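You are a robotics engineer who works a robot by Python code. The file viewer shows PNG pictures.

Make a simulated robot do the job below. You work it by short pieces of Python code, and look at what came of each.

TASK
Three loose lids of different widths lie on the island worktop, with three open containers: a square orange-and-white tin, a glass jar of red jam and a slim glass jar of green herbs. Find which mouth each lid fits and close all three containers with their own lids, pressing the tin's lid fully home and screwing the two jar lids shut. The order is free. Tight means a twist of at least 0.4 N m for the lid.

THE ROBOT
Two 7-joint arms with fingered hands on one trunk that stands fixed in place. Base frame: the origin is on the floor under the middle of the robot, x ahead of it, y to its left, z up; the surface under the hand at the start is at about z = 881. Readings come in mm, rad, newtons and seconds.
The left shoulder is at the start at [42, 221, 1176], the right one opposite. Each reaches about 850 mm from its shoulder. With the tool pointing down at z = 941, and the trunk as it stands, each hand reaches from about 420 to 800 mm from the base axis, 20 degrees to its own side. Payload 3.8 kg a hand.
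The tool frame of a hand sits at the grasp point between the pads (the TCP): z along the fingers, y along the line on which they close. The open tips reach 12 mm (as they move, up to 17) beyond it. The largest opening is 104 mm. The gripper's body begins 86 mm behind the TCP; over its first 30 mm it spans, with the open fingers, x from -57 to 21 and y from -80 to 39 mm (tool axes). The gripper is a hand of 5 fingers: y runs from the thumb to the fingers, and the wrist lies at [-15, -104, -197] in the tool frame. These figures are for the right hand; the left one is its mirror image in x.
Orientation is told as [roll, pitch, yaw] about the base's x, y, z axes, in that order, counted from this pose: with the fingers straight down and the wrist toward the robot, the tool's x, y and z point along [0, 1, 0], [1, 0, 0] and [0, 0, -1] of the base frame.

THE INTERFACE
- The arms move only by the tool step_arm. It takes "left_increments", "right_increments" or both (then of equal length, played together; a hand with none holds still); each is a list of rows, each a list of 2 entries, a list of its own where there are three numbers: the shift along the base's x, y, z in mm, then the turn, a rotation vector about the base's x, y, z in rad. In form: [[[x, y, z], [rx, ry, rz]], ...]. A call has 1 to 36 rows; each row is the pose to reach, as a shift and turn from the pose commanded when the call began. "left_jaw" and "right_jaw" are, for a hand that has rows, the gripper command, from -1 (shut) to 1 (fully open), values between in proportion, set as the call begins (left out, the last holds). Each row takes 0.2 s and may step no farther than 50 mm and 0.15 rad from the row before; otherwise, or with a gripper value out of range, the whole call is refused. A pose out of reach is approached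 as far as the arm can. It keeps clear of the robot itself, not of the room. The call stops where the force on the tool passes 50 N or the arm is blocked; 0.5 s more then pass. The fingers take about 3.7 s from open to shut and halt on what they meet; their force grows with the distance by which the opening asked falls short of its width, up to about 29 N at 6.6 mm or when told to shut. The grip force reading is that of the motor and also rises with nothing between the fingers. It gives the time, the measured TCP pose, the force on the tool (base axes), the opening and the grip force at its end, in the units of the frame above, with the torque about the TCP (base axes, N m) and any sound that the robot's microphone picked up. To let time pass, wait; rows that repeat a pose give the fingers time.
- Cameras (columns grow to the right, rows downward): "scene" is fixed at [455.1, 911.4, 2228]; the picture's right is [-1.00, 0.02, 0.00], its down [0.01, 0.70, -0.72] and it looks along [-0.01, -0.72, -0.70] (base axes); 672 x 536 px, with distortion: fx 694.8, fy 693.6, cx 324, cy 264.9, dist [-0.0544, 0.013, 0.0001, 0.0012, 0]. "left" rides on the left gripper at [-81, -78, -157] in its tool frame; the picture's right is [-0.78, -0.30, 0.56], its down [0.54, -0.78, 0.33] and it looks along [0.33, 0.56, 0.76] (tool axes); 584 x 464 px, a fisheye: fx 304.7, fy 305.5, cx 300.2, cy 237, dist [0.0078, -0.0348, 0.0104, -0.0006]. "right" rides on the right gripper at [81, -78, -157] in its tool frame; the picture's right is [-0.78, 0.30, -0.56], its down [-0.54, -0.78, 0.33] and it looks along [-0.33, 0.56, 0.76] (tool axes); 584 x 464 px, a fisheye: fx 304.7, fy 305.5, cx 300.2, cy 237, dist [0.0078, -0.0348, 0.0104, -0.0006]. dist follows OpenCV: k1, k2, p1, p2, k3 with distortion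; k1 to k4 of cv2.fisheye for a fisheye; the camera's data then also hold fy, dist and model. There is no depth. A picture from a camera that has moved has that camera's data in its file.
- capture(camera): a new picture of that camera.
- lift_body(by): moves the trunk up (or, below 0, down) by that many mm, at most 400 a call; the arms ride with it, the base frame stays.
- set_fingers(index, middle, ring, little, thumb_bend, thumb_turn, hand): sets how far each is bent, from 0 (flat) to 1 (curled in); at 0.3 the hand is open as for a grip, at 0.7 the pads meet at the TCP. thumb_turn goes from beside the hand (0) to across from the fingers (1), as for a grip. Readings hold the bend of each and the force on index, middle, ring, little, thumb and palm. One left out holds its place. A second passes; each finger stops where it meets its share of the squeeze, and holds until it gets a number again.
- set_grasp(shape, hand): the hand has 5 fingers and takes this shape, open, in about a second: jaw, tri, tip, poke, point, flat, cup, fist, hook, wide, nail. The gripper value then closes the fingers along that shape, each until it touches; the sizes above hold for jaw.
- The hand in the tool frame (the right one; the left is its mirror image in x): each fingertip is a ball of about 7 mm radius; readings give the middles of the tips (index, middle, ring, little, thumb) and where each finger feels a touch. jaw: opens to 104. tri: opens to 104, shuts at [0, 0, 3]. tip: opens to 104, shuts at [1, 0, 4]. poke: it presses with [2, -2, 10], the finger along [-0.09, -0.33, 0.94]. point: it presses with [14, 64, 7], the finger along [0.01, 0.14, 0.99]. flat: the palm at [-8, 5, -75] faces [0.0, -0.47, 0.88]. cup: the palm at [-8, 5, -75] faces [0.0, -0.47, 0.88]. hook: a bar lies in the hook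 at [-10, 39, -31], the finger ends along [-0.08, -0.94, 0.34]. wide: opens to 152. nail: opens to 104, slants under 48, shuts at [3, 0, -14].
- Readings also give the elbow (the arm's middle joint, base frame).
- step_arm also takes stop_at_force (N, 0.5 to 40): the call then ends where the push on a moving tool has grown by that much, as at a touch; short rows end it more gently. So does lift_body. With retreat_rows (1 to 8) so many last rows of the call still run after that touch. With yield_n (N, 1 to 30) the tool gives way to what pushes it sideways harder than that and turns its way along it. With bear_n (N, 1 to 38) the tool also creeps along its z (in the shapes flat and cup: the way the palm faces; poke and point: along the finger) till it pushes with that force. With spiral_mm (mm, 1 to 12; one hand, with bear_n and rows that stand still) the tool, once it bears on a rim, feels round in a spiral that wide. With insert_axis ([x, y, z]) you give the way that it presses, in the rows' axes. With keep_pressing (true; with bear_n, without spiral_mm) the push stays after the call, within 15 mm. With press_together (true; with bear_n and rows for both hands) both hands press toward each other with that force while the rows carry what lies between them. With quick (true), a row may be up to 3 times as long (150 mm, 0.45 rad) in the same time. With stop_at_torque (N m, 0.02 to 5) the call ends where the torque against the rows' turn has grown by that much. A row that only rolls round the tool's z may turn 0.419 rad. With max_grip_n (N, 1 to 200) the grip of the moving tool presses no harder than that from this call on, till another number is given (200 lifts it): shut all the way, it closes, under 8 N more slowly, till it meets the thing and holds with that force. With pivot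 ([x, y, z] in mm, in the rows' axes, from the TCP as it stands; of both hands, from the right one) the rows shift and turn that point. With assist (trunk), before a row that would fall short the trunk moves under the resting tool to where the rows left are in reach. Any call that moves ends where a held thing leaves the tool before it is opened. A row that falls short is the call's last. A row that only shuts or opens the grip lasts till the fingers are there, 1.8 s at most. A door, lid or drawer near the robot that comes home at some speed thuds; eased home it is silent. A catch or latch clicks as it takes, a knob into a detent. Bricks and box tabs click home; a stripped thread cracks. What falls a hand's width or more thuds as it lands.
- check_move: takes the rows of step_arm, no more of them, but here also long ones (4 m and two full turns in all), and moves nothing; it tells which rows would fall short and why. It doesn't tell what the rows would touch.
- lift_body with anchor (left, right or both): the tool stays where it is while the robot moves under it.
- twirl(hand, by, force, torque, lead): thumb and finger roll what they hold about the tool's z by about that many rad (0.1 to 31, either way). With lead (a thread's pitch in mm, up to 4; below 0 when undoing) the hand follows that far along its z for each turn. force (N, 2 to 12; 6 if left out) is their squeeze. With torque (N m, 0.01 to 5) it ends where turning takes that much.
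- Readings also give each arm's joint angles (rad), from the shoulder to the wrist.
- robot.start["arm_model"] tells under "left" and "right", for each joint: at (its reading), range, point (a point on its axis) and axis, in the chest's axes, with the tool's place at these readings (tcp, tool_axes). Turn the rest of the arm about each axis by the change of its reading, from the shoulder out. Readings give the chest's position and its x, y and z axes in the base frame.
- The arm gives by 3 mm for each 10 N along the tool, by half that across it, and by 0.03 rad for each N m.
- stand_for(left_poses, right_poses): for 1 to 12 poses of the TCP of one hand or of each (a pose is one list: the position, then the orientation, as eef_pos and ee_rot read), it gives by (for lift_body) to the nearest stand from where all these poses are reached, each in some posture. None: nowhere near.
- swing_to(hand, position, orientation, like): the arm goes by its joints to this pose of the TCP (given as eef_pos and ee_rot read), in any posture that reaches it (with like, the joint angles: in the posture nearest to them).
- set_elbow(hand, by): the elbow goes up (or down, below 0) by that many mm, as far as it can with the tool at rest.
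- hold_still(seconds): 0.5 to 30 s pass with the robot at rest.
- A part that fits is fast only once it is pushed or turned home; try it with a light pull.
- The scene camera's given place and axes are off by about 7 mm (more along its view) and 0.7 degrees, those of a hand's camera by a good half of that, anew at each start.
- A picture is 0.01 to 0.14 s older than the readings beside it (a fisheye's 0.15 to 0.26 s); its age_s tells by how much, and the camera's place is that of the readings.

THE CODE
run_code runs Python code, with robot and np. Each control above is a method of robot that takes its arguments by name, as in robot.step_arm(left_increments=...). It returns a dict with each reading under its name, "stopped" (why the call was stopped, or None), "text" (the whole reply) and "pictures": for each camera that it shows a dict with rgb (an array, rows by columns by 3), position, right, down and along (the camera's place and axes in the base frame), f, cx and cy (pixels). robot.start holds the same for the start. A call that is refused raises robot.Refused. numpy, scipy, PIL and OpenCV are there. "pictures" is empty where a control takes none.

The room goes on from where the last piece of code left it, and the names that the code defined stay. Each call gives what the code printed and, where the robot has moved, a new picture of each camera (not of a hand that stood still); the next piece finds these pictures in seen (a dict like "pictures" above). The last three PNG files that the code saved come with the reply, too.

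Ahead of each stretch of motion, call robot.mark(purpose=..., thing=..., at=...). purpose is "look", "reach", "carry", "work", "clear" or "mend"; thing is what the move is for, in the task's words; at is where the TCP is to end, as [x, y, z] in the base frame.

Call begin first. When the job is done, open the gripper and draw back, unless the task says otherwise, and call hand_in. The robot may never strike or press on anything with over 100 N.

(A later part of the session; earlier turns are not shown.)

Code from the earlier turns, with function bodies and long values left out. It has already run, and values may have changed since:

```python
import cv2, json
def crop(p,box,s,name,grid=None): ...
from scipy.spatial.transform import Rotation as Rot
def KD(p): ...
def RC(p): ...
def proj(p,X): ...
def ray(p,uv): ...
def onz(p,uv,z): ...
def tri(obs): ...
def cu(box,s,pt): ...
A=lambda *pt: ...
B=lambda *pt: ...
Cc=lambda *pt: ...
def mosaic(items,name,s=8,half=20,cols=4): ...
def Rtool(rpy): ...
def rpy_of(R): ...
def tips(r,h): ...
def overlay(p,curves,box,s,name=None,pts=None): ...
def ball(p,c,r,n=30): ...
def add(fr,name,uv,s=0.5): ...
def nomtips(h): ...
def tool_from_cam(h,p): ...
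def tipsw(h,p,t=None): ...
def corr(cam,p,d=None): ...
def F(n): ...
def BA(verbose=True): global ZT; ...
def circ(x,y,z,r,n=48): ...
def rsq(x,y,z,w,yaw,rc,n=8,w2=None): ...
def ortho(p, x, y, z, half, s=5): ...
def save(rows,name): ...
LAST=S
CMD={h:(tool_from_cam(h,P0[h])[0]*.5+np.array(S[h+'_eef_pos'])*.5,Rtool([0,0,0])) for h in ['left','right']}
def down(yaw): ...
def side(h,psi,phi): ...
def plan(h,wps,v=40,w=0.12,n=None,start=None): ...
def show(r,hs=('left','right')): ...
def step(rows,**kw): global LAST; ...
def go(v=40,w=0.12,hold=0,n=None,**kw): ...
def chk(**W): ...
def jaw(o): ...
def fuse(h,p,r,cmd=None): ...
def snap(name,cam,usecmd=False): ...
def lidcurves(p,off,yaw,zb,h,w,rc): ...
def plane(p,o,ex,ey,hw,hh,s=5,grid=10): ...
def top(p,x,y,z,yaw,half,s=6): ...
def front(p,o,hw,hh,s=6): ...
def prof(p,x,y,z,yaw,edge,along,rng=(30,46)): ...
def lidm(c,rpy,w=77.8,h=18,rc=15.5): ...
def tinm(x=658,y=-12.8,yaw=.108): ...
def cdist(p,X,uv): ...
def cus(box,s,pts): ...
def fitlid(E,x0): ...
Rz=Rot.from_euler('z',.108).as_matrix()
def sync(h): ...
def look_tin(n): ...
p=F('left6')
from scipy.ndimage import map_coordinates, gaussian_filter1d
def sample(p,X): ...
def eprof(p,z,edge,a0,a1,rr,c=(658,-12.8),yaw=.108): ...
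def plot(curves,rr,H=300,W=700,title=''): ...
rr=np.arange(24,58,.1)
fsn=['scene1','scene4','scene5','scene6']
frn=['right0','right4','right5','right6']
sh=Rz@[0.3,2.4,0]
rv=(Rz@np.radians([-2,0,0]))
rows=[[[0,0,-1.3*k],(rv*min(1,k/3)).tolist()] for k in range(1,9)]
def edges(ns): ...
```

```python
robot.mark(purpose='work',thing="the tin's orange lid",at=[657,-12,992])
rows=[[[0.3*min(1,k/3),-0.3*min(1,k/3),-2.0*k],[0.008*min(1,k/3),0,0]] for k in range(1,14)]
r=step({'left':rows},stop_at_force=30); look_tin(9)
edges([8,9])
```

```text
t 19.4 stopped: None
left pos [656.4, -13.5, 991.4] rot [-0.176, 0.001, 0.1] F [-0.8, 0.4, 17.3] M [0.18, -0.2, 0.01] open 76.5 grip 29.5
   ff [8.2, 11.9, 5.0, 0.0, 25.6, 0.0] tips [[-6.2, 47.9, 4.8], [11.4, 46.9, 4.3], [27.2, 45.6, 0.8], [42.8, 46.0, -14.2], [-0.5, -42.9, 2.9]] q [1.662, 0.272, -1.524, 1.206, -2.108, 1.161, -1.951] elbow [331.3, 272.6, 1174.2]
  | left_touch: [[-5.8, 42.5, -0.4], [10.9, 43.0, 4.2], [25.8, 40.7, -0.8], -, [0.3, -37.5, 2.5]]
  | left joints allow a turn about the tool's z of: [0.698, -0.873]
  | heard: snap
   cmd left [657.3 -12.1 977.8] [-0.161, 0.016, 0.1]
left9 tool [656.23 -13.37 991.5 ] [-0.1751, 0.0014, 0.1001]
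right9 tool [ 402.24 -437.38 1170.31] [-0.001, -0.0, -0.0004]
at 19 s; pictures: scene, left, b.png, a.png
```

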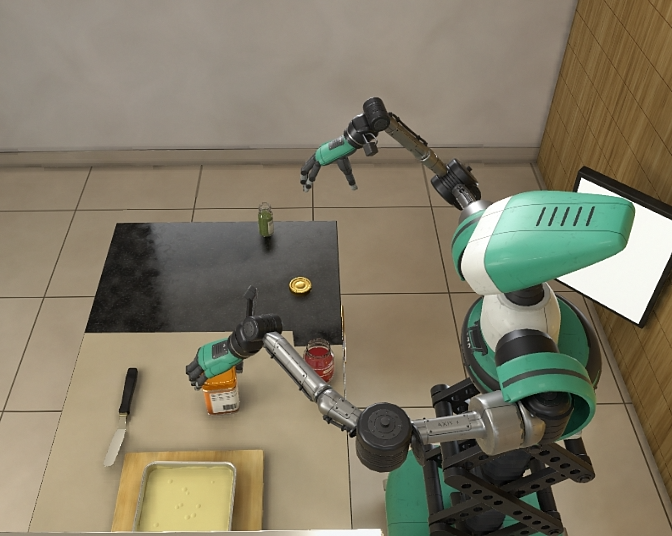

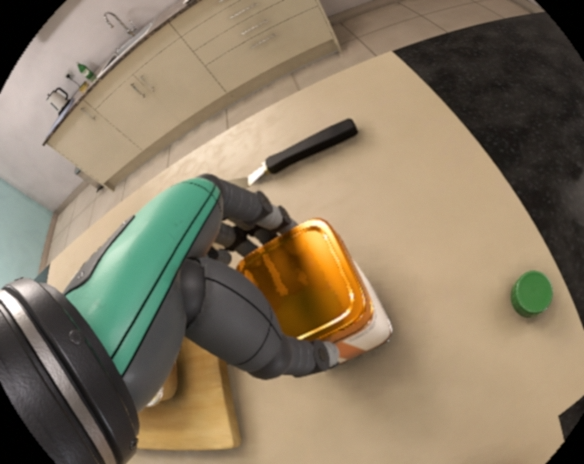

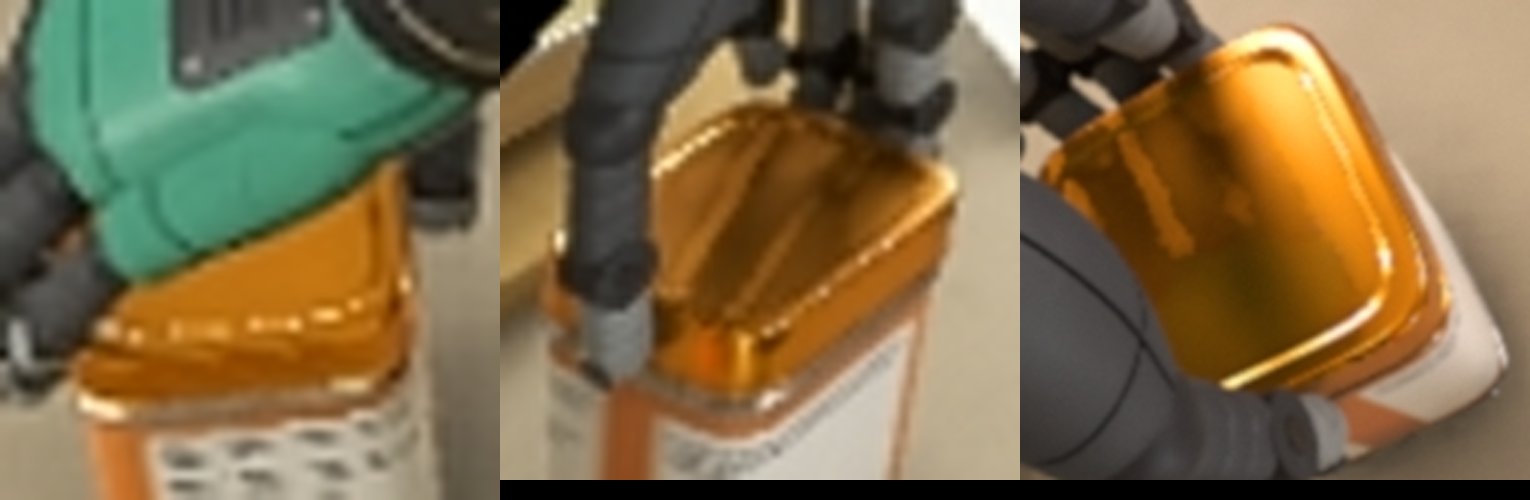

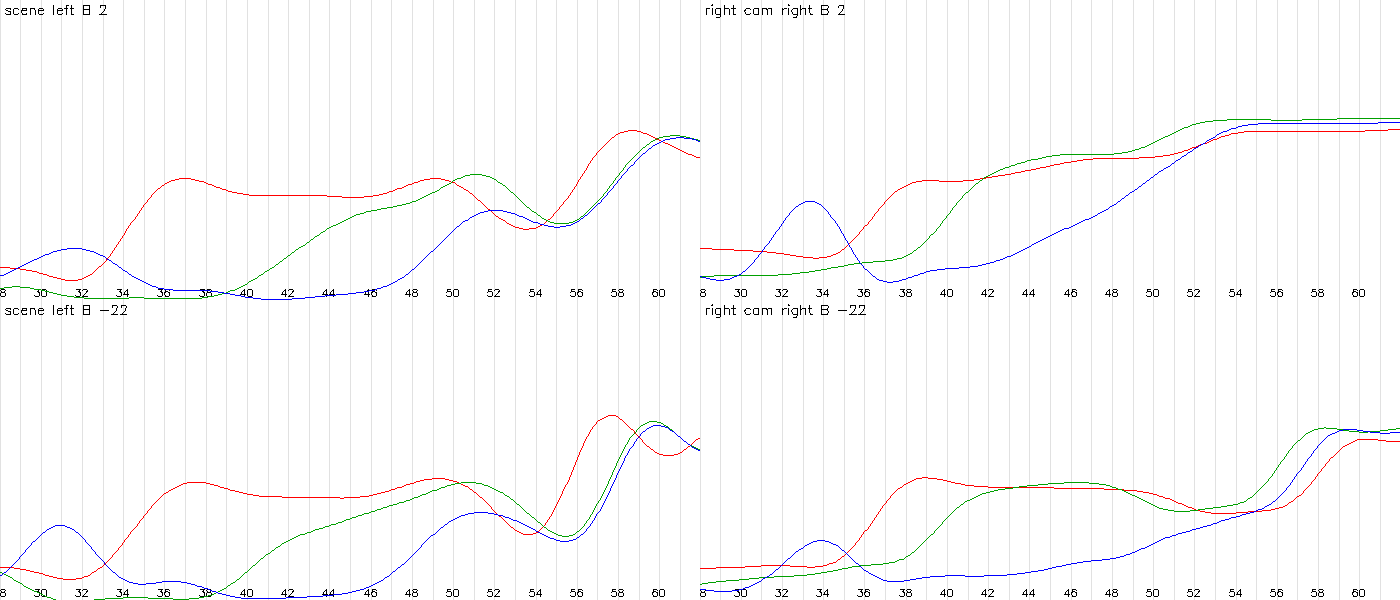

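```python
robot.mark(purpose='work',thing="the tin's orange lid",at=[657,-13,990])
rows=[[[0,0,-2.5*k],[0,0,0]] for k in range(1,5)]
r=step({'left':rows},stop_at_force=11); look_tin(10)
edges([8,9,10])
```

```text
t 21.0 stopped: stopped in row 4 (left hand): the force on the tool changed by as much as was asked; the commanded pose now lies on the row's line, as far along as the tool got
left pos [657.3, -13.2, 988.6] rot [-0.181, 0.005, 0.098] F [0.0, -0.5, 4.9] M [-0.02, -0.08, -0.06] open 76.9 grip 28.7
   ff [12.6, 9.8, 3.4, 0.1, 25.9, 0.0] tips [[-5.8, 49.3, 6.4], [11.4, 46.9, 4.3], [27.8, 47.0, -0.6], [42.8, 46.0, -14.2], [-1.5, -42.8, 2.9]] q [1.66, 0.276, -1.522, 1.208, -2.103, 1.152, -1.953] elbow [331.2, 273.8, 1170.6]
  | left_touch: [[-6.0, 42.8, -4.0], [11.0, 43.1, 3.9], [26.8, 40.6, -0.2], -, [0.0, -38.3, 2.5]]
  | left joints allow a turn about the tool's z of: [0.698, -0.873]
  | stopped in row 4 (left hand): the force on the tool changed by as much as was asked; the commanded pose now lies on the row's line, as far along as the tool got
   cmd left [657.3 -13.2 988.6] [-0.181, 0.005, 0.098]
left10 tool [657.23 -13.23 988.35] [-0.1802, 0.0054, 0.0965]
right10 tool [ 403.71 -437.49 1171.08] [-0.0011, -0.0002, 0.0003]
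at 21 s; pictures: scene, b.png, a.png
```

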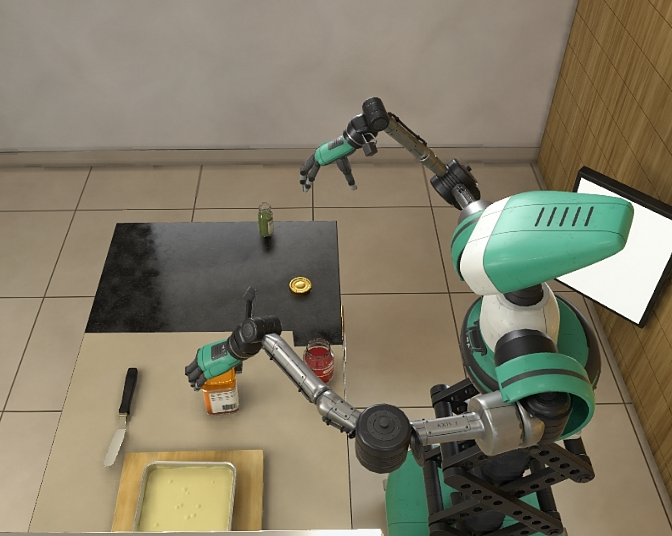

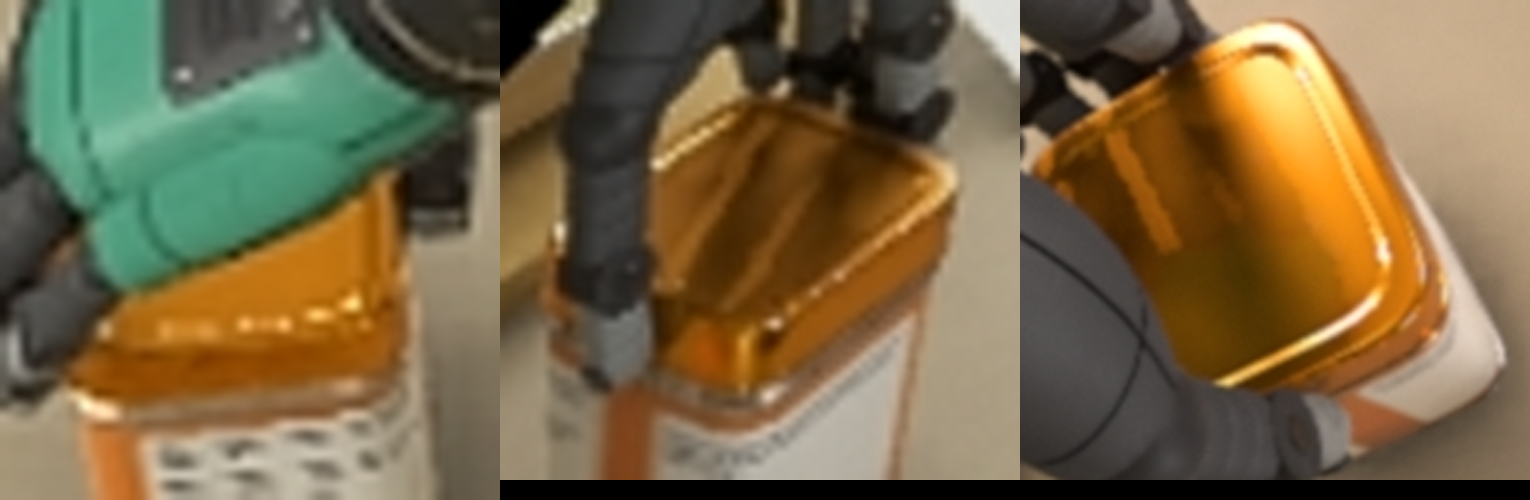

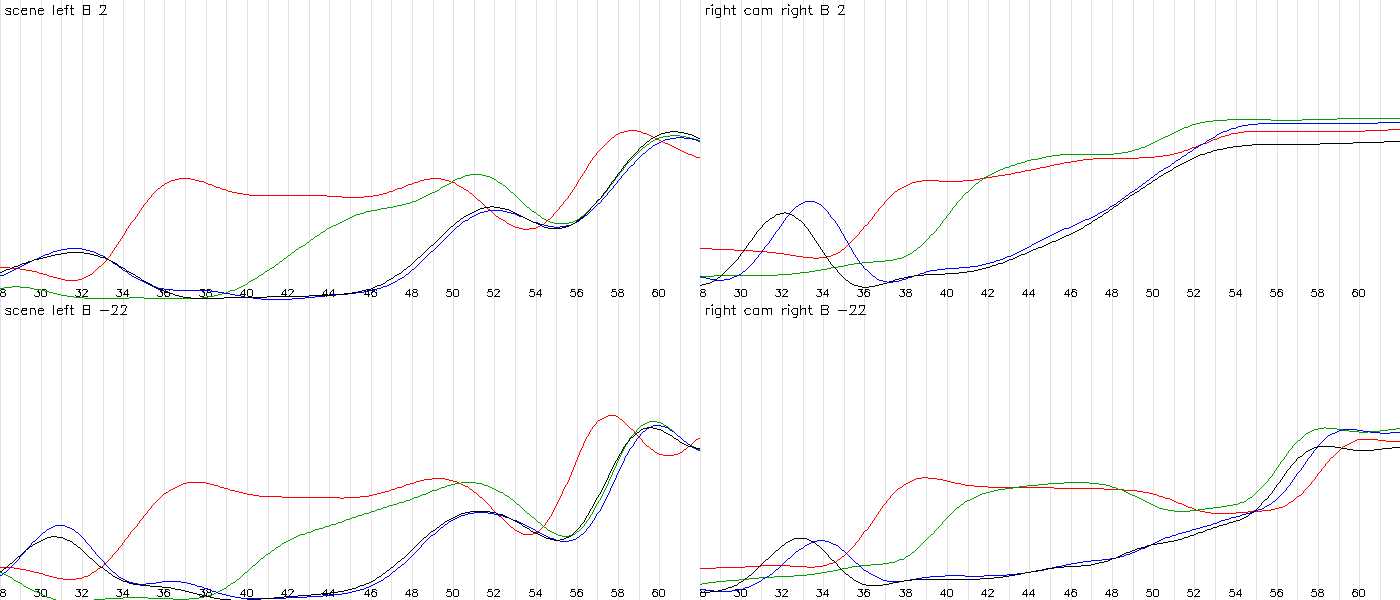

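```python
robot.mark(purpose='work',thing="the tin's orange lid",at=[657,-13,996])
r=step({'left':[[[0,0,z],[0,0,0]] for z in (4,8,11)]}); look_tin(11)
save([[crop(F('scene%d'%n),(195,350,245,420),8,None) for n in (10,11)],[crop(F('right%d'%n),(45,8,115,100),6,None) for n in (10,11)]],'a.png')
```

```text
t 22.0 stopped: None
left pos [656.6, -12.6, 994.3] rot [-0.17, 0.021, 0.106] F [-0.7, 0.2, -2.2] M [-0.01, 0.01, -0.02] open 77.0 grip 28.6
   ff [12.8, 9.5, 3.3, 0.1, 25.5, 0.1] tips [[-5.8, 49.3, 6.4], [11.2, 47.4, 4.3], [27.8, 47.0, -0.6], [42.8, 46.0, -14.2], [-1.5, -42.8, 2.9]] q [1.674, 0.264, -1.517, 1.19, -2.084, 1.18, -1.965] elbow [332.9, 268.0, 1173.3]
  | left_touch: [[-6.5, 43.3, -3.8], [10.7, 42.8, 3.8], [27.6, 40.8, -0.7], -, [-1.3, -37.7, 2.6]]
  | left joints allow a turn about the tool's z of: [0.698, -0.873]
   cmd left [657.3 -13.2 999.6] [-0.181, 0.005, 0.098]
left11 tool [657.12 -12.76 995.14] [-0.1697, 0.0224, 0.1058]
right11 tool [ 405.84 -437.69 1170.16] [-0.0015, 0.001, 0.0005]
at 22 s; pictures: scene, left, b.png, a.png
```

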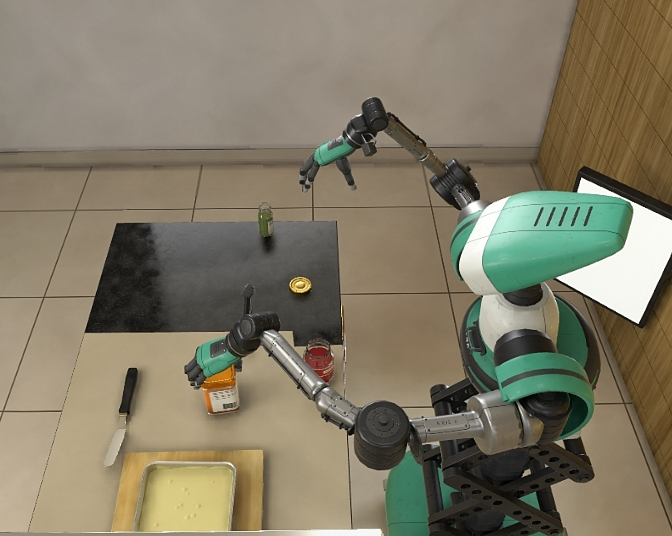

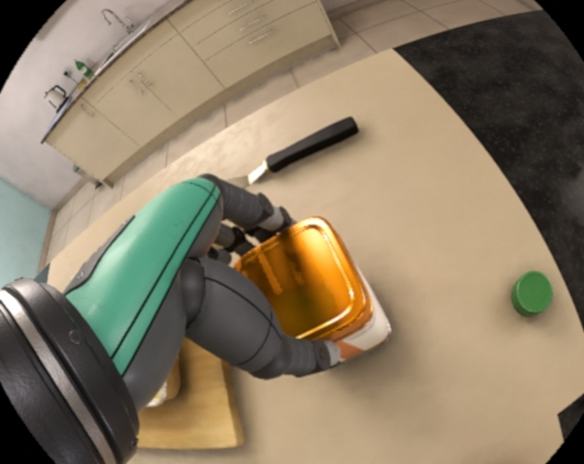

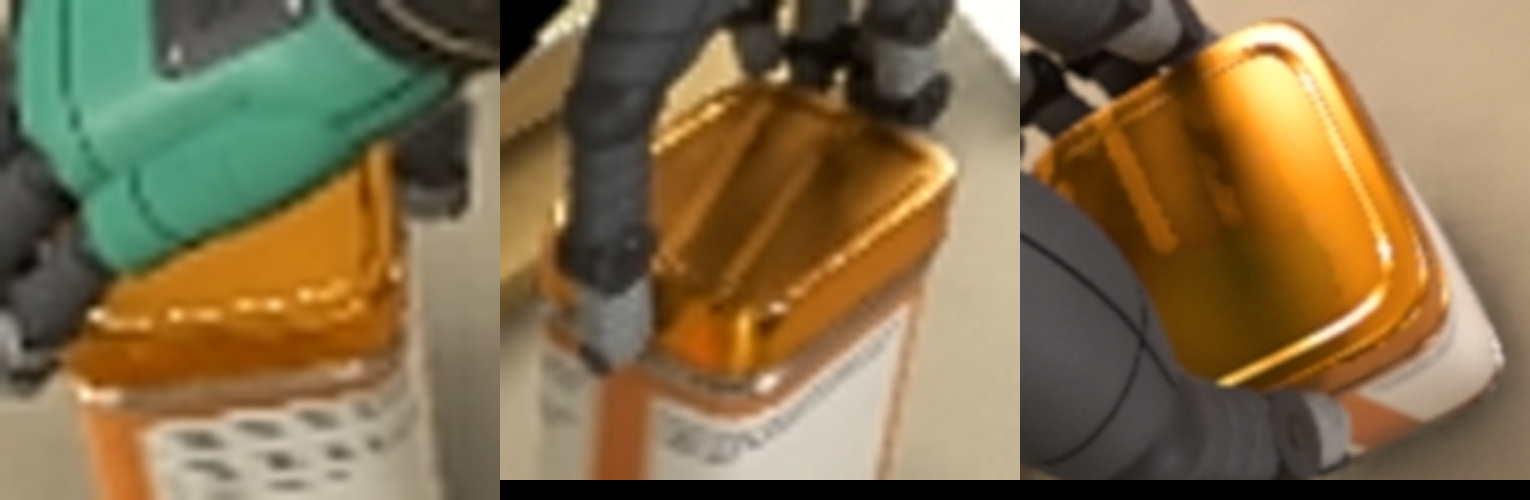

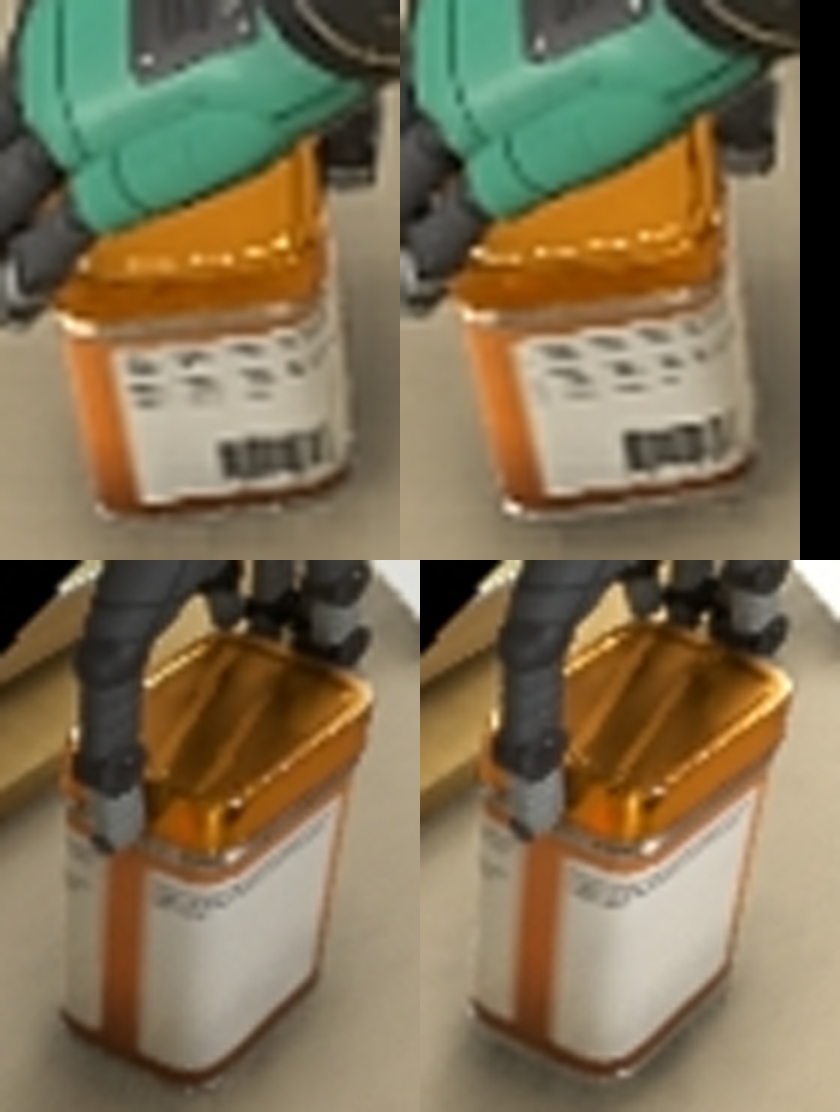

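```python
robot.mark(purpose='clear',thing="the closed tin",at=[657,-13,989])
r=step({'left':[[[0,0,z],[-0.01*f,-0.014*f,0]] for z,f in ((-3,.6),(-5.5,1),(-6.5,1))]})
r=step({'left':[[[0,0,0],[0,0,0]]]},left_jaw=1); sync('left')
save([[top(F(f),436.5,-85,984,0,40,6) for f in ['left0','left1','left2']],[top(F(f),436.5,-85,984,0,40,6) for f in ['scene0','right0']]+[front(F('scene0'),(436.5,-85,933),50,80,3)]],'a.png')
def jarm(x,y,prof): return [circ(x,y,z,r,60) for z,r in prof]
JP=[(984,27.5),(968,27.5),(955,34.5),(886,34.5)]
save([[overlay(F('left2'),jarm(436.5,-85,JP),(320,30,545,300),3),overlay(F('right0'),jarm(436.5,-85,JP),(0,115,50,210),8)]],'b.png')
```

```text
t 22.9 stopped: None
left pos [657.3, -12.9, 990.2] rot [-0.186, 0.009, 0.105] F [-0.9, -0.2, -0.3] M [-0.04, 0.03, 0.0] open 77.0 grip 28.8
   ff [12.6, 9.4, 3.2, 0.0, 25.7, 0.0] tips [[-5.8, 49.3, 6.4], [11.4, 46.2, 4.3], [27.8, 47.0, -0.6], [42.8, 46.0, -14.2], [-1.5, -42.8, 2.9]] q [1.662, 0.279, -1.522, 1.213, -2.101, 1.159, -1.943] elbow [332.0, 273.6, 1171.0]
  | left_touch: [[-6.1, 43.2, -3.4], [11.1, 43.4, 4.2], [27.2, 41.4, 1.0], -, [-1.4, -37.6, 3.5]]
  | left joints allow a turn about the tool's z of: [0.698, -0.873]
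   cmd left [657.3 -13.2 993.1] [-0.192, -0.008, 0.098]
t 25.0 stopped: None
left pos [657.3, -13.1, 989.9] rot [-0.184, 0.011, 0.105] F [-0.8, -0.3, -0.2] M [0.01, -0.01, 0.0] open 97.3 grip 0.1
   ff [0.0, 0.0, 0.0, 0.0, 0.1, 0.0] tips [[-6.3, 57.1, 2.6], [11.6, 58.5, 3.9], [27.0, 60.0, 0.2], [42.8, 54.1, -16.6], [-0.2, -59.6, 0.7]] q [1.662, 0.278, -1.522, 1.213, -2.101, 1.159, -1.943] elbow [332.0, 273.6, 1171.0]
  | left_mean force: [0.1, 0.28, 0.07]
  | right_mean force: [0.24, -0.1, -0.04]
  | left joints allow a turn about the tool's z of: [0.698, -0.873]
   cmd left [657.3 -13.2 993.1] [-0.192, -0.008, 0.098]
at 25 s; pictures: scene, left, a.png, b.png
```

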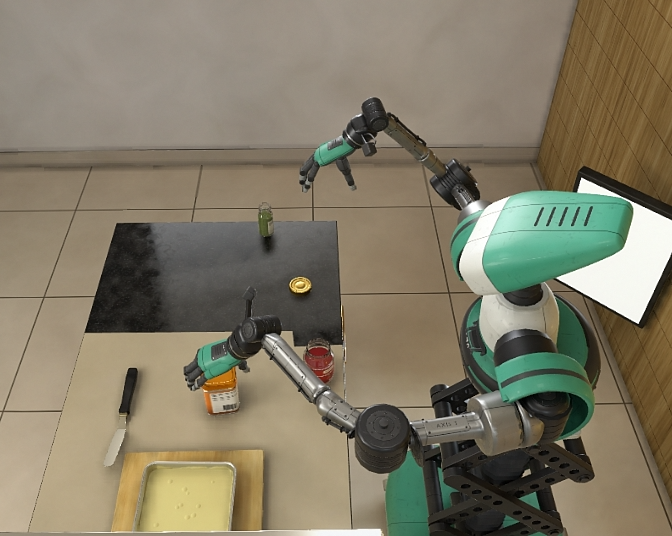

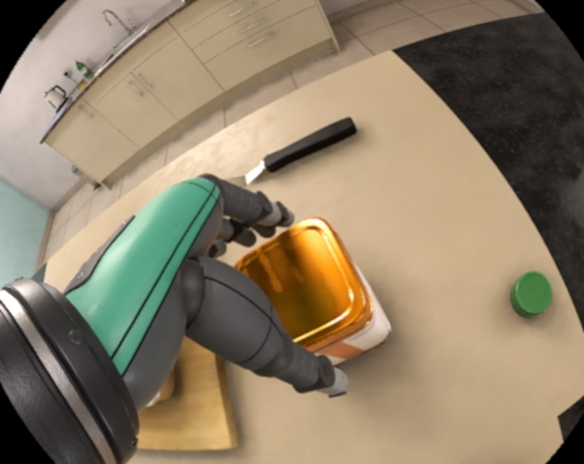

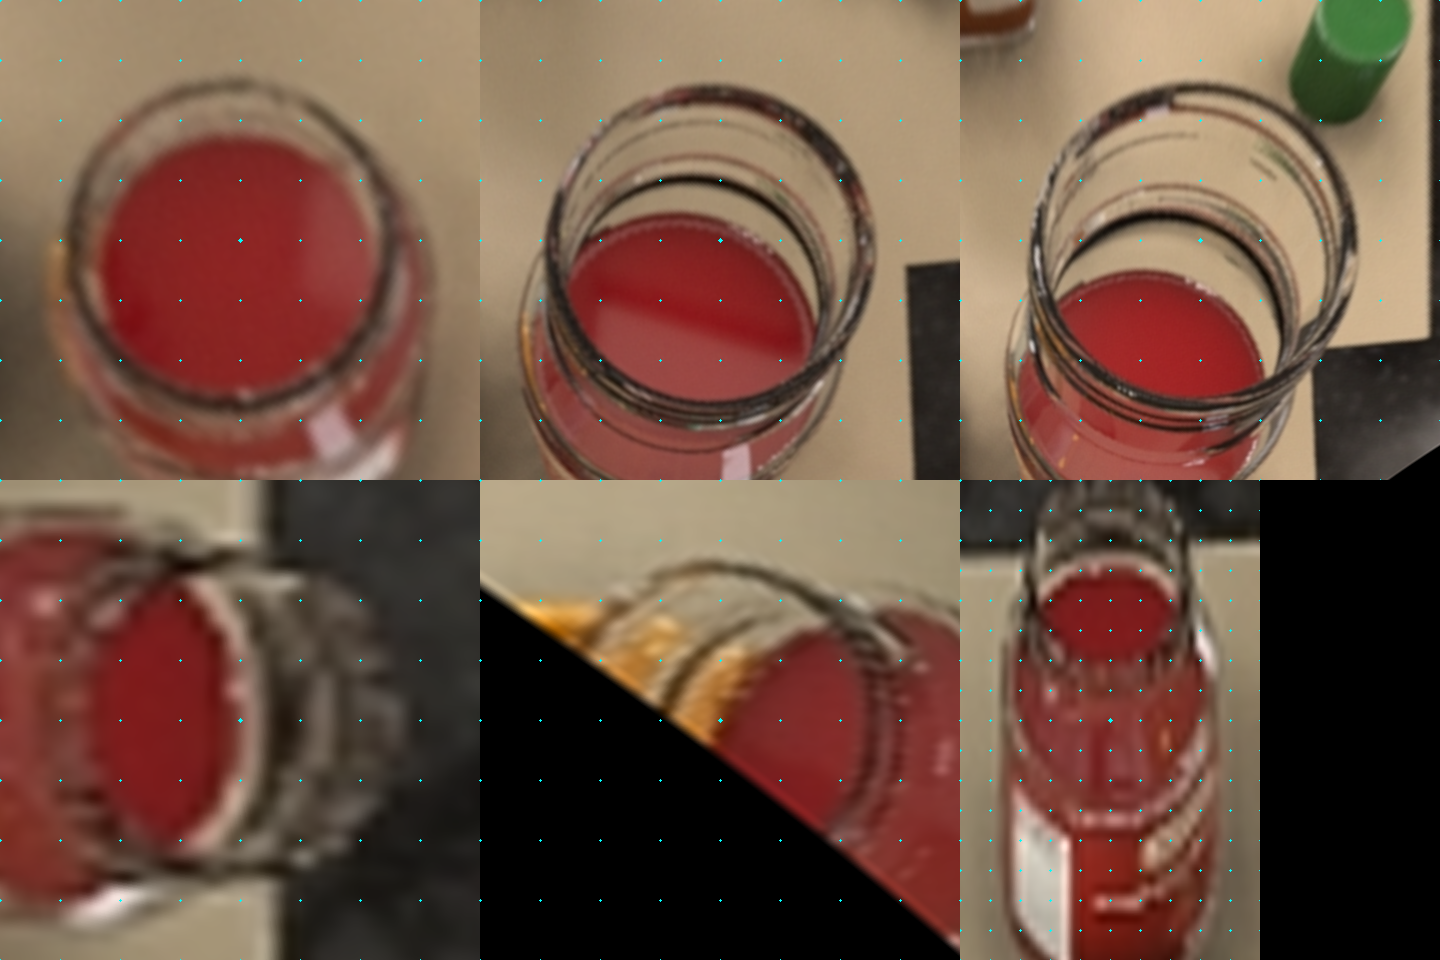

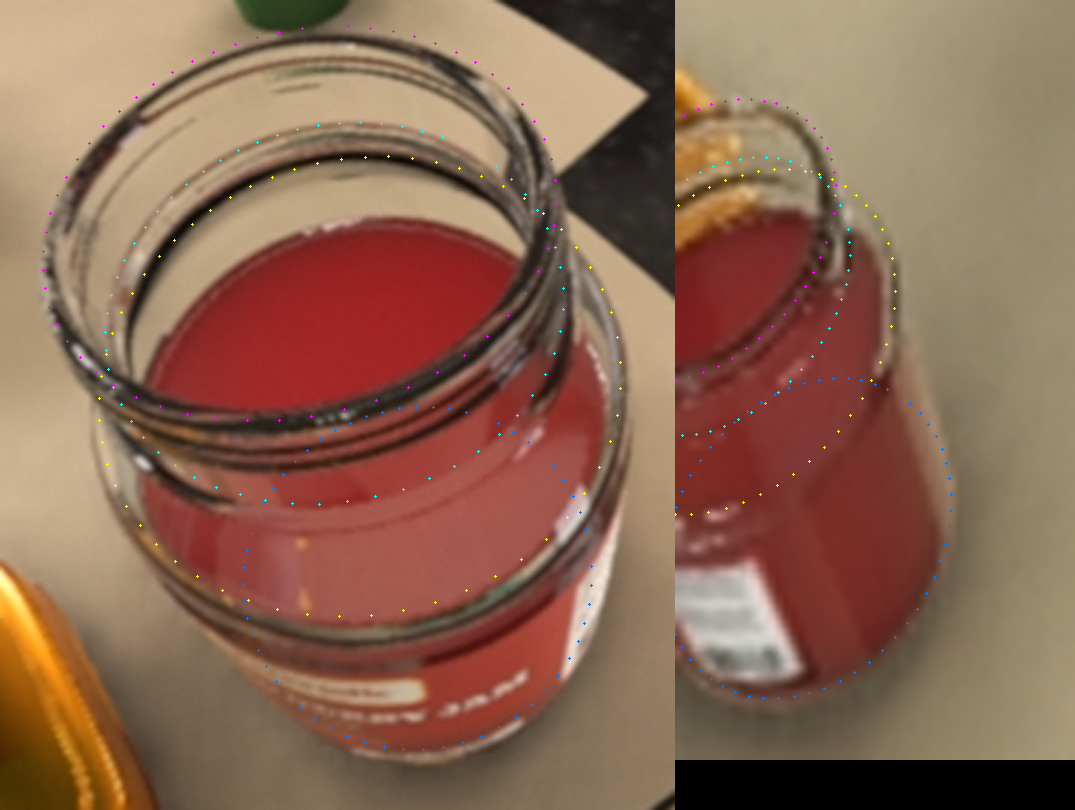

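```python
JAM=np.array([435.4,-83.8])
RL=side('left',-90,15)
holdL=np.r_[JAM,930]-RL@[0,2.2,4.5]
print(holdL)
Lw=[((657,-8,1040),CMD['left'][1]),((520,60,1040),Rot.from_matrix(np.array([RL,CMD['left'][1]])).mean([.7,.3]).as_matrix()),((434,20,945),RL),(holdL,RL)]
def chk2(Lw,Rw):
    n=max(len(Lw),len(Rw)); out={}
    for h,W in (('left',Lw),('right',Rw)):
        if not W: continue
        W=W+[W[-1]]*(n-len(W)); y0=rpy_of(CMD[h][1])[2]
        out[h+'_increments']=[[(np.array(p,float)-CMD[h][0]).tolist(),([0,0,R-y0] if np.isscalar(R) else Rot.from_matrix(R@CMD[h][1].T).as_rotvec().tolist())] for p,R in W]
    return robot.check_move(**out)['text'].split('\n')[:-len(out)]
for y1 in [1.5,2.0,2.4,2.8,3.2]:
    Rw=[((480,-369,960),.8),((480,-369,895),.8),((480,-369,1030),1.0),((460,-250,1030),1.2),((435,-84,1030),y1),((435,-84,990),y1)]
    ys=list(np.arange(y1-.3,-3,-.3))[:20]
    print(y1,chk2(Lw,Rw+[((435,-84,990),float(y)) for y in ys]))
```

```text
[433.2  -79.45 931.16]
1.5 ['right hand would fall short: row 19, 20, 21 (row 19: joint 3, 7 at its end (1 is at the shoulder); short by 1.0 mm and 0.157 rad; another posture of the arm reaches the last pose; with assist the robot looks for a place from which the rows are in reach)']
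2.0 ['right hand would fall short: row 21, 22 (row 21: joint 3, 7 at its end (1 is at the shoulder); short by 1.0 mm and 0.262 rad; the last pose is in reach with the trunk moved by -50.0 mm; with assist the robot looks for a place from which the rows are in reach)']
2.4 ['right hand would fall short: row 22, 23 (row 22: joint 3, 7 at its end (1 is at the shoulder); short by 1.0 mm and 0.157 rad; the last pose is in reach with the trunk moved by -50.0 mm; with assist the robot looks for a place from which the rows are in reach)']
2.8 ['right hand would fall short: row 23, 24, 25 (row 23: joint 3, 7 at its end (1 is at the shoulder); short by 1.0 mm and 0.052 rad; the last pose is in reach with the trunk moved by -50.0 mm; with assist the robot looks for a place from which the rows are in reach)']
3.2 ['right hand would fall short: row 25, 26 (row 25: joint 3, 7 at its end (1 is at the shoulder); short by 1.0 mm and 0.262 rad; the last pose is in reach with the trunk moved by -50.0 mm; with assist the robot looks for a place from which the rows are in reach)']
at 28 s; pictures: scene
```

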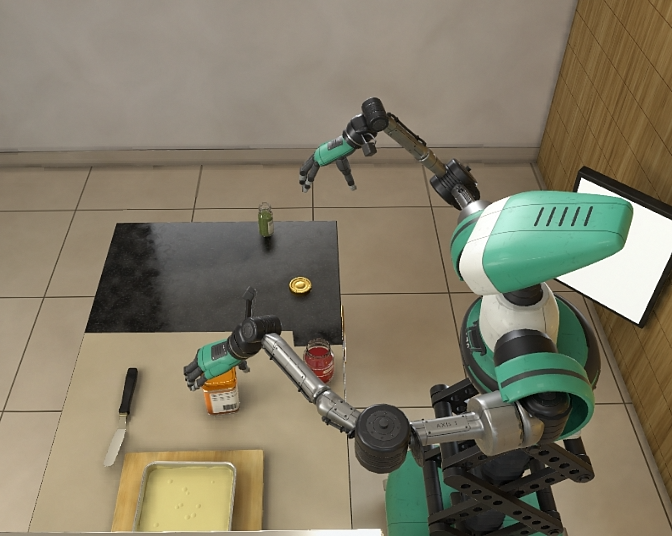

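```python
robot.mark(purpose='reach',thing="the jam jar's gold lid",at=[480,-369,895])
LAST=robot.set_grasp(shape='tri',hand='right'); show(LAST,['right']); print(LAST['right_bend'])
sync('right');sync('left')
```

```text
t 28.5 stopped: None
right pos [406.7, -437.9, 1170.5] rot [-0.002, 0.0, 0.0] F [0.8, -0.3, -0.4] M [0.02, -0.02, 0.0] open 102.1 grip 0.2
   ff [0.0, 0.0, 0.0, 0.0, 0.0, 0.0] tips [[8.9, 57.6, 3.3], [-9.2, 59.3, 4.6], [-24.8, -8.3, -49.6], [-37.0, -8.2, -56.0], [-0.2, -60.0, 2.0]] q [0.365, 1.328, 0.522, 1.958, 1.405, -1.765, 0.264] elbow [81.6, -506.1, 1128.8]
[0.31, 0.3, 0.92, 0.92, 0.3, 0.97]
at 29 s; pictures: scene
```

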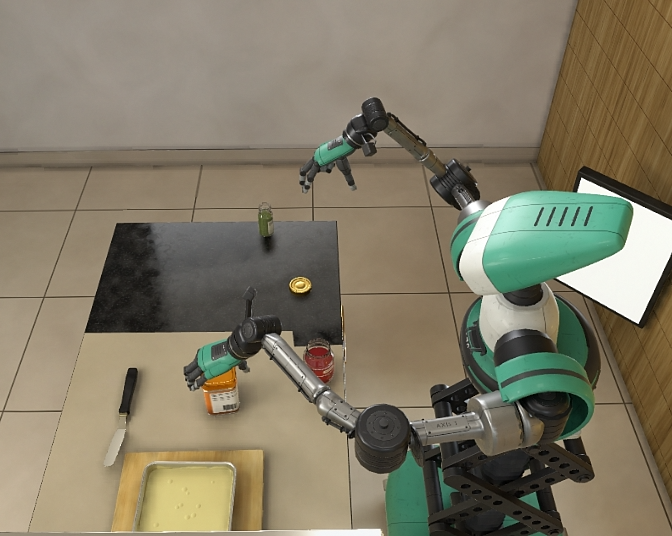

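```python
def mix(Ra,Rb,t): return Rot.from_rotvec(Rot.from_matrix(Rb@Ra.T).as_rotvec()*t).as_matrix()@Ra
Ra=CMD['left'][1]
Lw=[((656,-8,1035),Ra),((590,35,1065),mix(Ra,RL,.3)),((480,65,1010),mix(Ra,RL,.75)),((438,30,950),mix(Ra,RL,.97)),((433.5,-15,936),RL)]
rows=plan('left',Lw,v=40,w=.115); print(len(rows))
def handpts(h):
    P=[[x,y,z] for x in (-58,-20,24) for y,z in ((74,11),(52,11),(74,-40),(39,-86),(0,-129),(-80,-116))]+[[x,y,z] for x in (-12,12) for y,z in ((-68,11),(-52,11),(-70,-50))]
    P+=[[81+a,-78+b,-157+c] for a in (-25,25) for b in (-25,25) for c in (-30,10)]+[[-15+a,-104+b,-197] for a in (-45,45) for b in (-45,45)]
    P=np.array(P,float)
    if h=='left': P[:,0]*=-1
    return P
OBJ={'tin':(658,-11,52,1000),'jam':(435,-84,36,990),'herb':(578,-594,21,990)}
def clear(h,rows,skip=()):
    m={k:1e9 for k in list(OBJ)+['table']}
    for s,rv in rows:
        X=CMD[h][0]+s+handpts(h)@(Rot.from_rotvec(rv).as_matrix()@CMD[h][1]).T
        m['table']=min(m['table'],X[:,2].min()-881)
        for k,(x,y,r,zt) in OBJ.items():
            m[k]=min(m[k],np.maximum(np.hypot(X[:,0]-x,X[:,1]-y)-r,X[:,2]-zt).min())
    print({k:round(v) for k,v in m.items()}); return m
m=clear('left',rows); t=robot.check_move(left_increments=rows)['text']; print(t)
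if m['tin']>-2 and m['jam']>5 and t.startswith('every'):
    robot.mark(purpose='reach',thing='the glass jar of red jam',at=holdL.round().tolist())
    r=step({'left':rows},left_jaw=1)
    p=snap('left12','left'); snap('scene12','scene')
    JP=[(984,27.3),(968,27.3),(952,35.5),(886,35.5)]
    overlay(p,jarm(*JAM,JP),(100,20,584,464),2.5,'a.png')
```

```text
15
{'tin': 1, 'jam': 37, 'herb': 473, 'table': -4}
every row is in reach
left fingertips at the last pose, as now bent (base frame): [[489.0, -19.0, 942.0], [491.0, -16.0, 925.0], [492.0, -8.0, 911.0], [488.0, 14.0, 900.0], [372.0, -16.0, 936.0]]
t 34.2 stopped: None
left pos [433.0, -15.4, 936.3] rot [-1.307, -0.004, 0.001] F [0.3, -0.1, -0.2] M [0.01, 0.01, -0.01] open 97.3 grip 0.1
   ff [0.1, 0.0, 0.0, 0.1, 0.0, 0.0] tips [[-6.3, 57.1, 2.6], [11.6, 58.5, 3.9], [26.9, 58.3, 0.0], [43.1, 55.6, -18.4], [-0.2, -59.6, 0.7]] q [0.445, 0.908, -0.892, 2.129, -2.637, 0.208, -1.424] elbow [125.4, 438.2, 995.7]
  | left joints allow a turn about the tool's z of: [2.269, -6.283]
   cmd left [433.5 -15.  936. ] [-1.309, 0.0, 0.0]
left12 tool [432.75 -15.3  936.58] [-1.3076, -0.0035, 0.001]
at 34 s; pictures: scene, left, a.png
```

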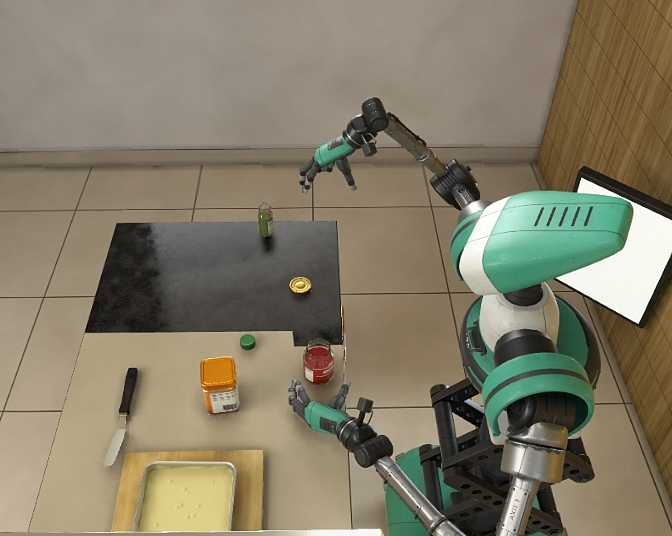

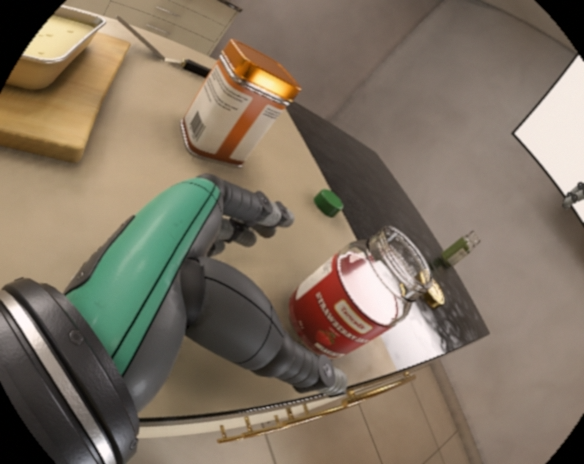

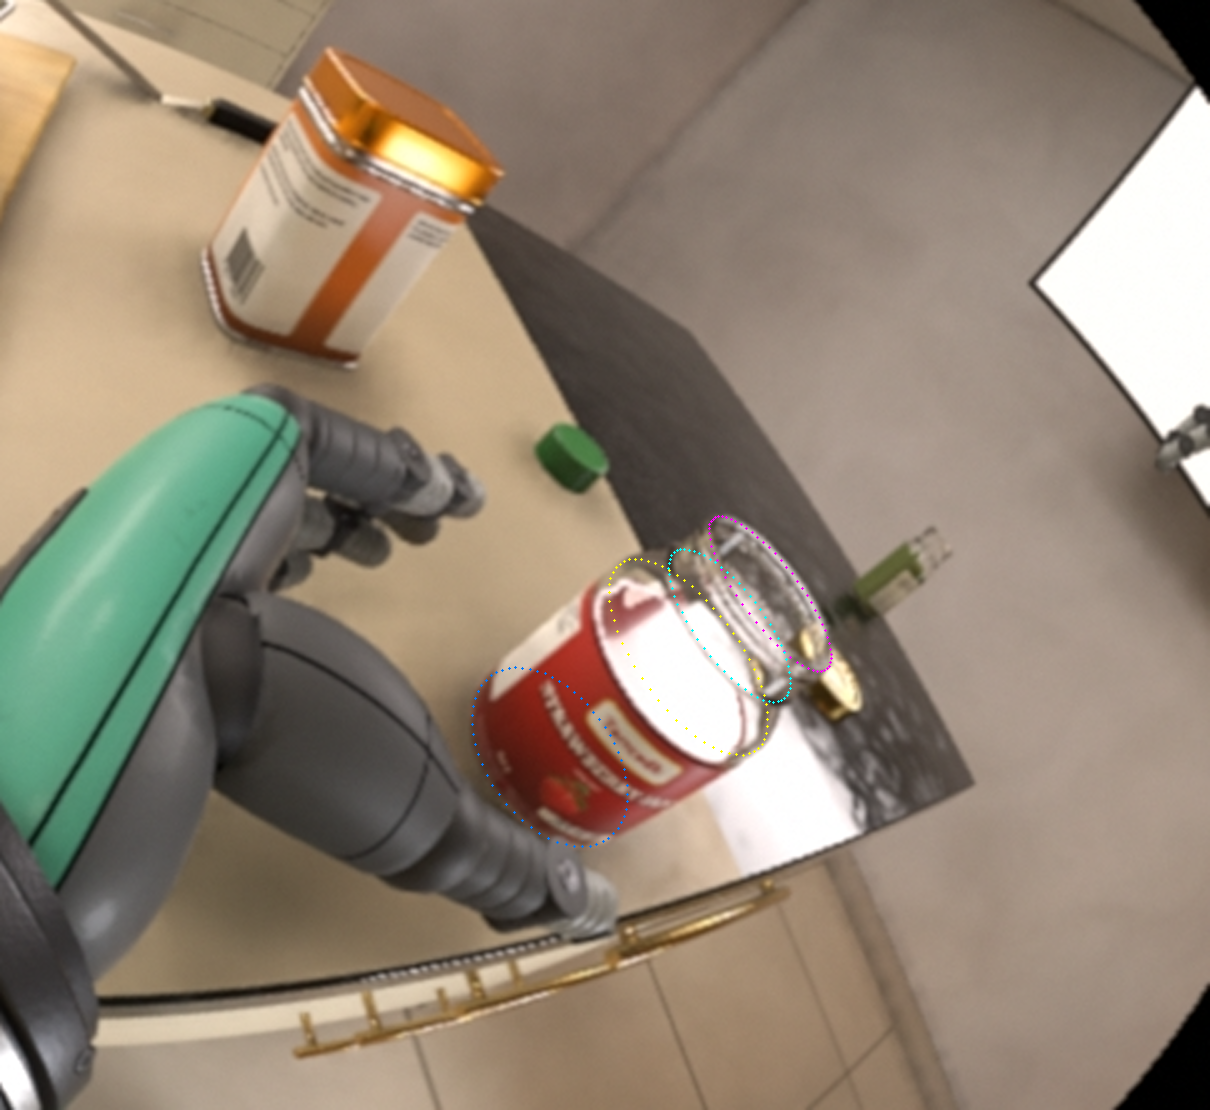

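```python
p=F('left12')
add('left12','f2',cu((100,20),2.5,(691,331)),.7);add('left12','f3',cu((100,20),2.5,(975,783)),.7);add('scene0','f3',cu((270,160),6,(401,366)),.7)
add('left12','n3',cu((100,20),2.5,(750,880)),.8);add('left12','green',cu((100,20),2.5,(582,449)),.8)
BA()
robot.mark(purpose='reach',thing='the glass jar of red jam',at=holdL.round().tolist())
r=go(left=[(holdL+[0.7,0,0],RL)],v=14,left_jaw=jaw(90))
print(tips(r,'left'))
if not r['stopped'] and np.linalg.norm(r['left_force'])<2.5:
    r=step({'left':[[[0,0,0],[0,0,0]]]},left_jaw=-1,max_grip_n=22)
p=snap('left13','left'); snap('scene13','scene')
overlay(p,jarm(*JAM,JP),(200,150,450,380),4,'a.png')
save([[front(F('left12'),(658,-11,945),65,75,6),front(F('left12'),(578,-594,945),50,75,6)]],'b.png')
```

```text
left0 f1 [-1.15  0.02]
left3 f1 [1.09 0.65]
left12 n3 [-2.01 -1.01]
left0 tip [1.58 0.36]
left0 tip [1.9  0.18]
left0 tip [1.94 0.35]
left0 tip [-0.58  0.48]
right0 tip [ 0.02 -0.22]
right0 tip [-1.18 -1.21]
right0 tip [-0.67 -0.08]
right0 tip [0.77 0.46]
scene0 tip [-0.03  0.14]
scene0 tip [0.03 0.14]
scene0 tip [-0.04 -0.14]
scene0 tip [-0.73 -0.09]
scene [ 1.46  0.88 -6.31] [ 0.2  -0.48  0.03] sd [4.42 4.24 4.12] [0.15 0.16 0.12]
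left [-0.23  2.77  1.83] [-0.01 -0.51 -0.29] sd [0.66 0.63 0.79] [0.09 0.11 0.11]
right [2.81 1.82 0.03] [ 0.3  -0.33 -0.32] sd [0.85 0.91 1.24] [0.15 0.15 0.12]
zt 881.0971090157278 cost 25.692290643476184
f1 [1027.31 -223.    881.13] [2.06 1.22 0.72]
f2 [1027.66 -647.21  881.13] [2.66 2.29 0.72]
f3 [ 373.08 -644.25  881.09] [1.8  3.72 0.72]
gold [ 479.81 -369.57  894.54] [1.34 1.35 2.62]
green [ 610.61 -180.95  897.73] [0.95 0.75 0.87]
n1 [ 494.48 -171.16  880.97] [0.76 0.7  0.69]
n2 [ 499.16 -222.34  881.1 ] [0.8  0.78 0.69]
n3 [ 373.91 -175.93  881.17] [0.94 1.07 0.71]
t 36.1 stopped: None
left pos [434.3, -79.4, 931.8] rot [-1.307, -0.004, 0.001] F [0.1, -0.3, 0.3] M [-0.01, -0.01, 0.01] open 91.1 grip 0.0
   ff [0.0, 0.0, 0.0, 0.0, 0.0, 0.1] tips [[-5.7, 51.4, 4.2], [11.1, 52.1, 4.0], [27.2, 52.1, 0.7], [43.5, 53.3, -16.8], [-0.6, -52.8, 2.7]] q [0.328, 0.585, -0.785, 2.066, -2.602, 0.394, -1.698] elbow [114.5, 364.3, 930.5]
  | left joints allow a turn about the tool's z of: [2.443, -4.538]
   cmd left [433.9  -79.45 931.16] [-1.309, 0.0, 0.0]
[[485.69 -84.89 936.41]
 [486.45 -80.32 920.25]
 [486.5  -72.93 905.57]
 [487.72 -51.79 894.4 ]
 [381.5  -82.22 931.46]]
t 38.5 stopped: None
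left pos [432.6, -80.5, 931.8] rot [-1.307, -0.004, 0.001] F [-0.4, -0.8, 0.7] M [0.01, 0.02, -0.04] open 60.0 grip 22.0
   ff [11.5, 6.2, 2.8, 0.0, 21.2, 0.0] tips [[-5.7, 42.3, 3.9], [11.4, 42.9, 4.7], [28.0, 42.6, -0.2], [42.5, 39.0, -11.4], [-1.3, -35.7, 2.5]] q [0.326, 0.585, -0.787, 2.066, -2.606, 0.394, -1.698] elbow [114.5, 364.3, 930.5]
  | left_mean force: [-0.12, -0.11, -0.01]
  | left_touch: [[-6.6, 37.6, 4.4], [10.9, 38.0, 2.7], [28.0, 36.2, 0.9], -, [-1.9, -31.2, 2.9]]
  | right_mean force: [-0.14, 0.09, -0.22]
  | left joints allow a turn about the tool's z of: [2.443, -4.538]
   cmd left [433.9  -79.45 931.16] [-1.309, 0.0, 0.0]
left13 tool [433.11 -80.23 931.16] [-1.3067, -0.0042, 0.0013]
at 38 s; pictures: scene, left, a.png, b.png
```

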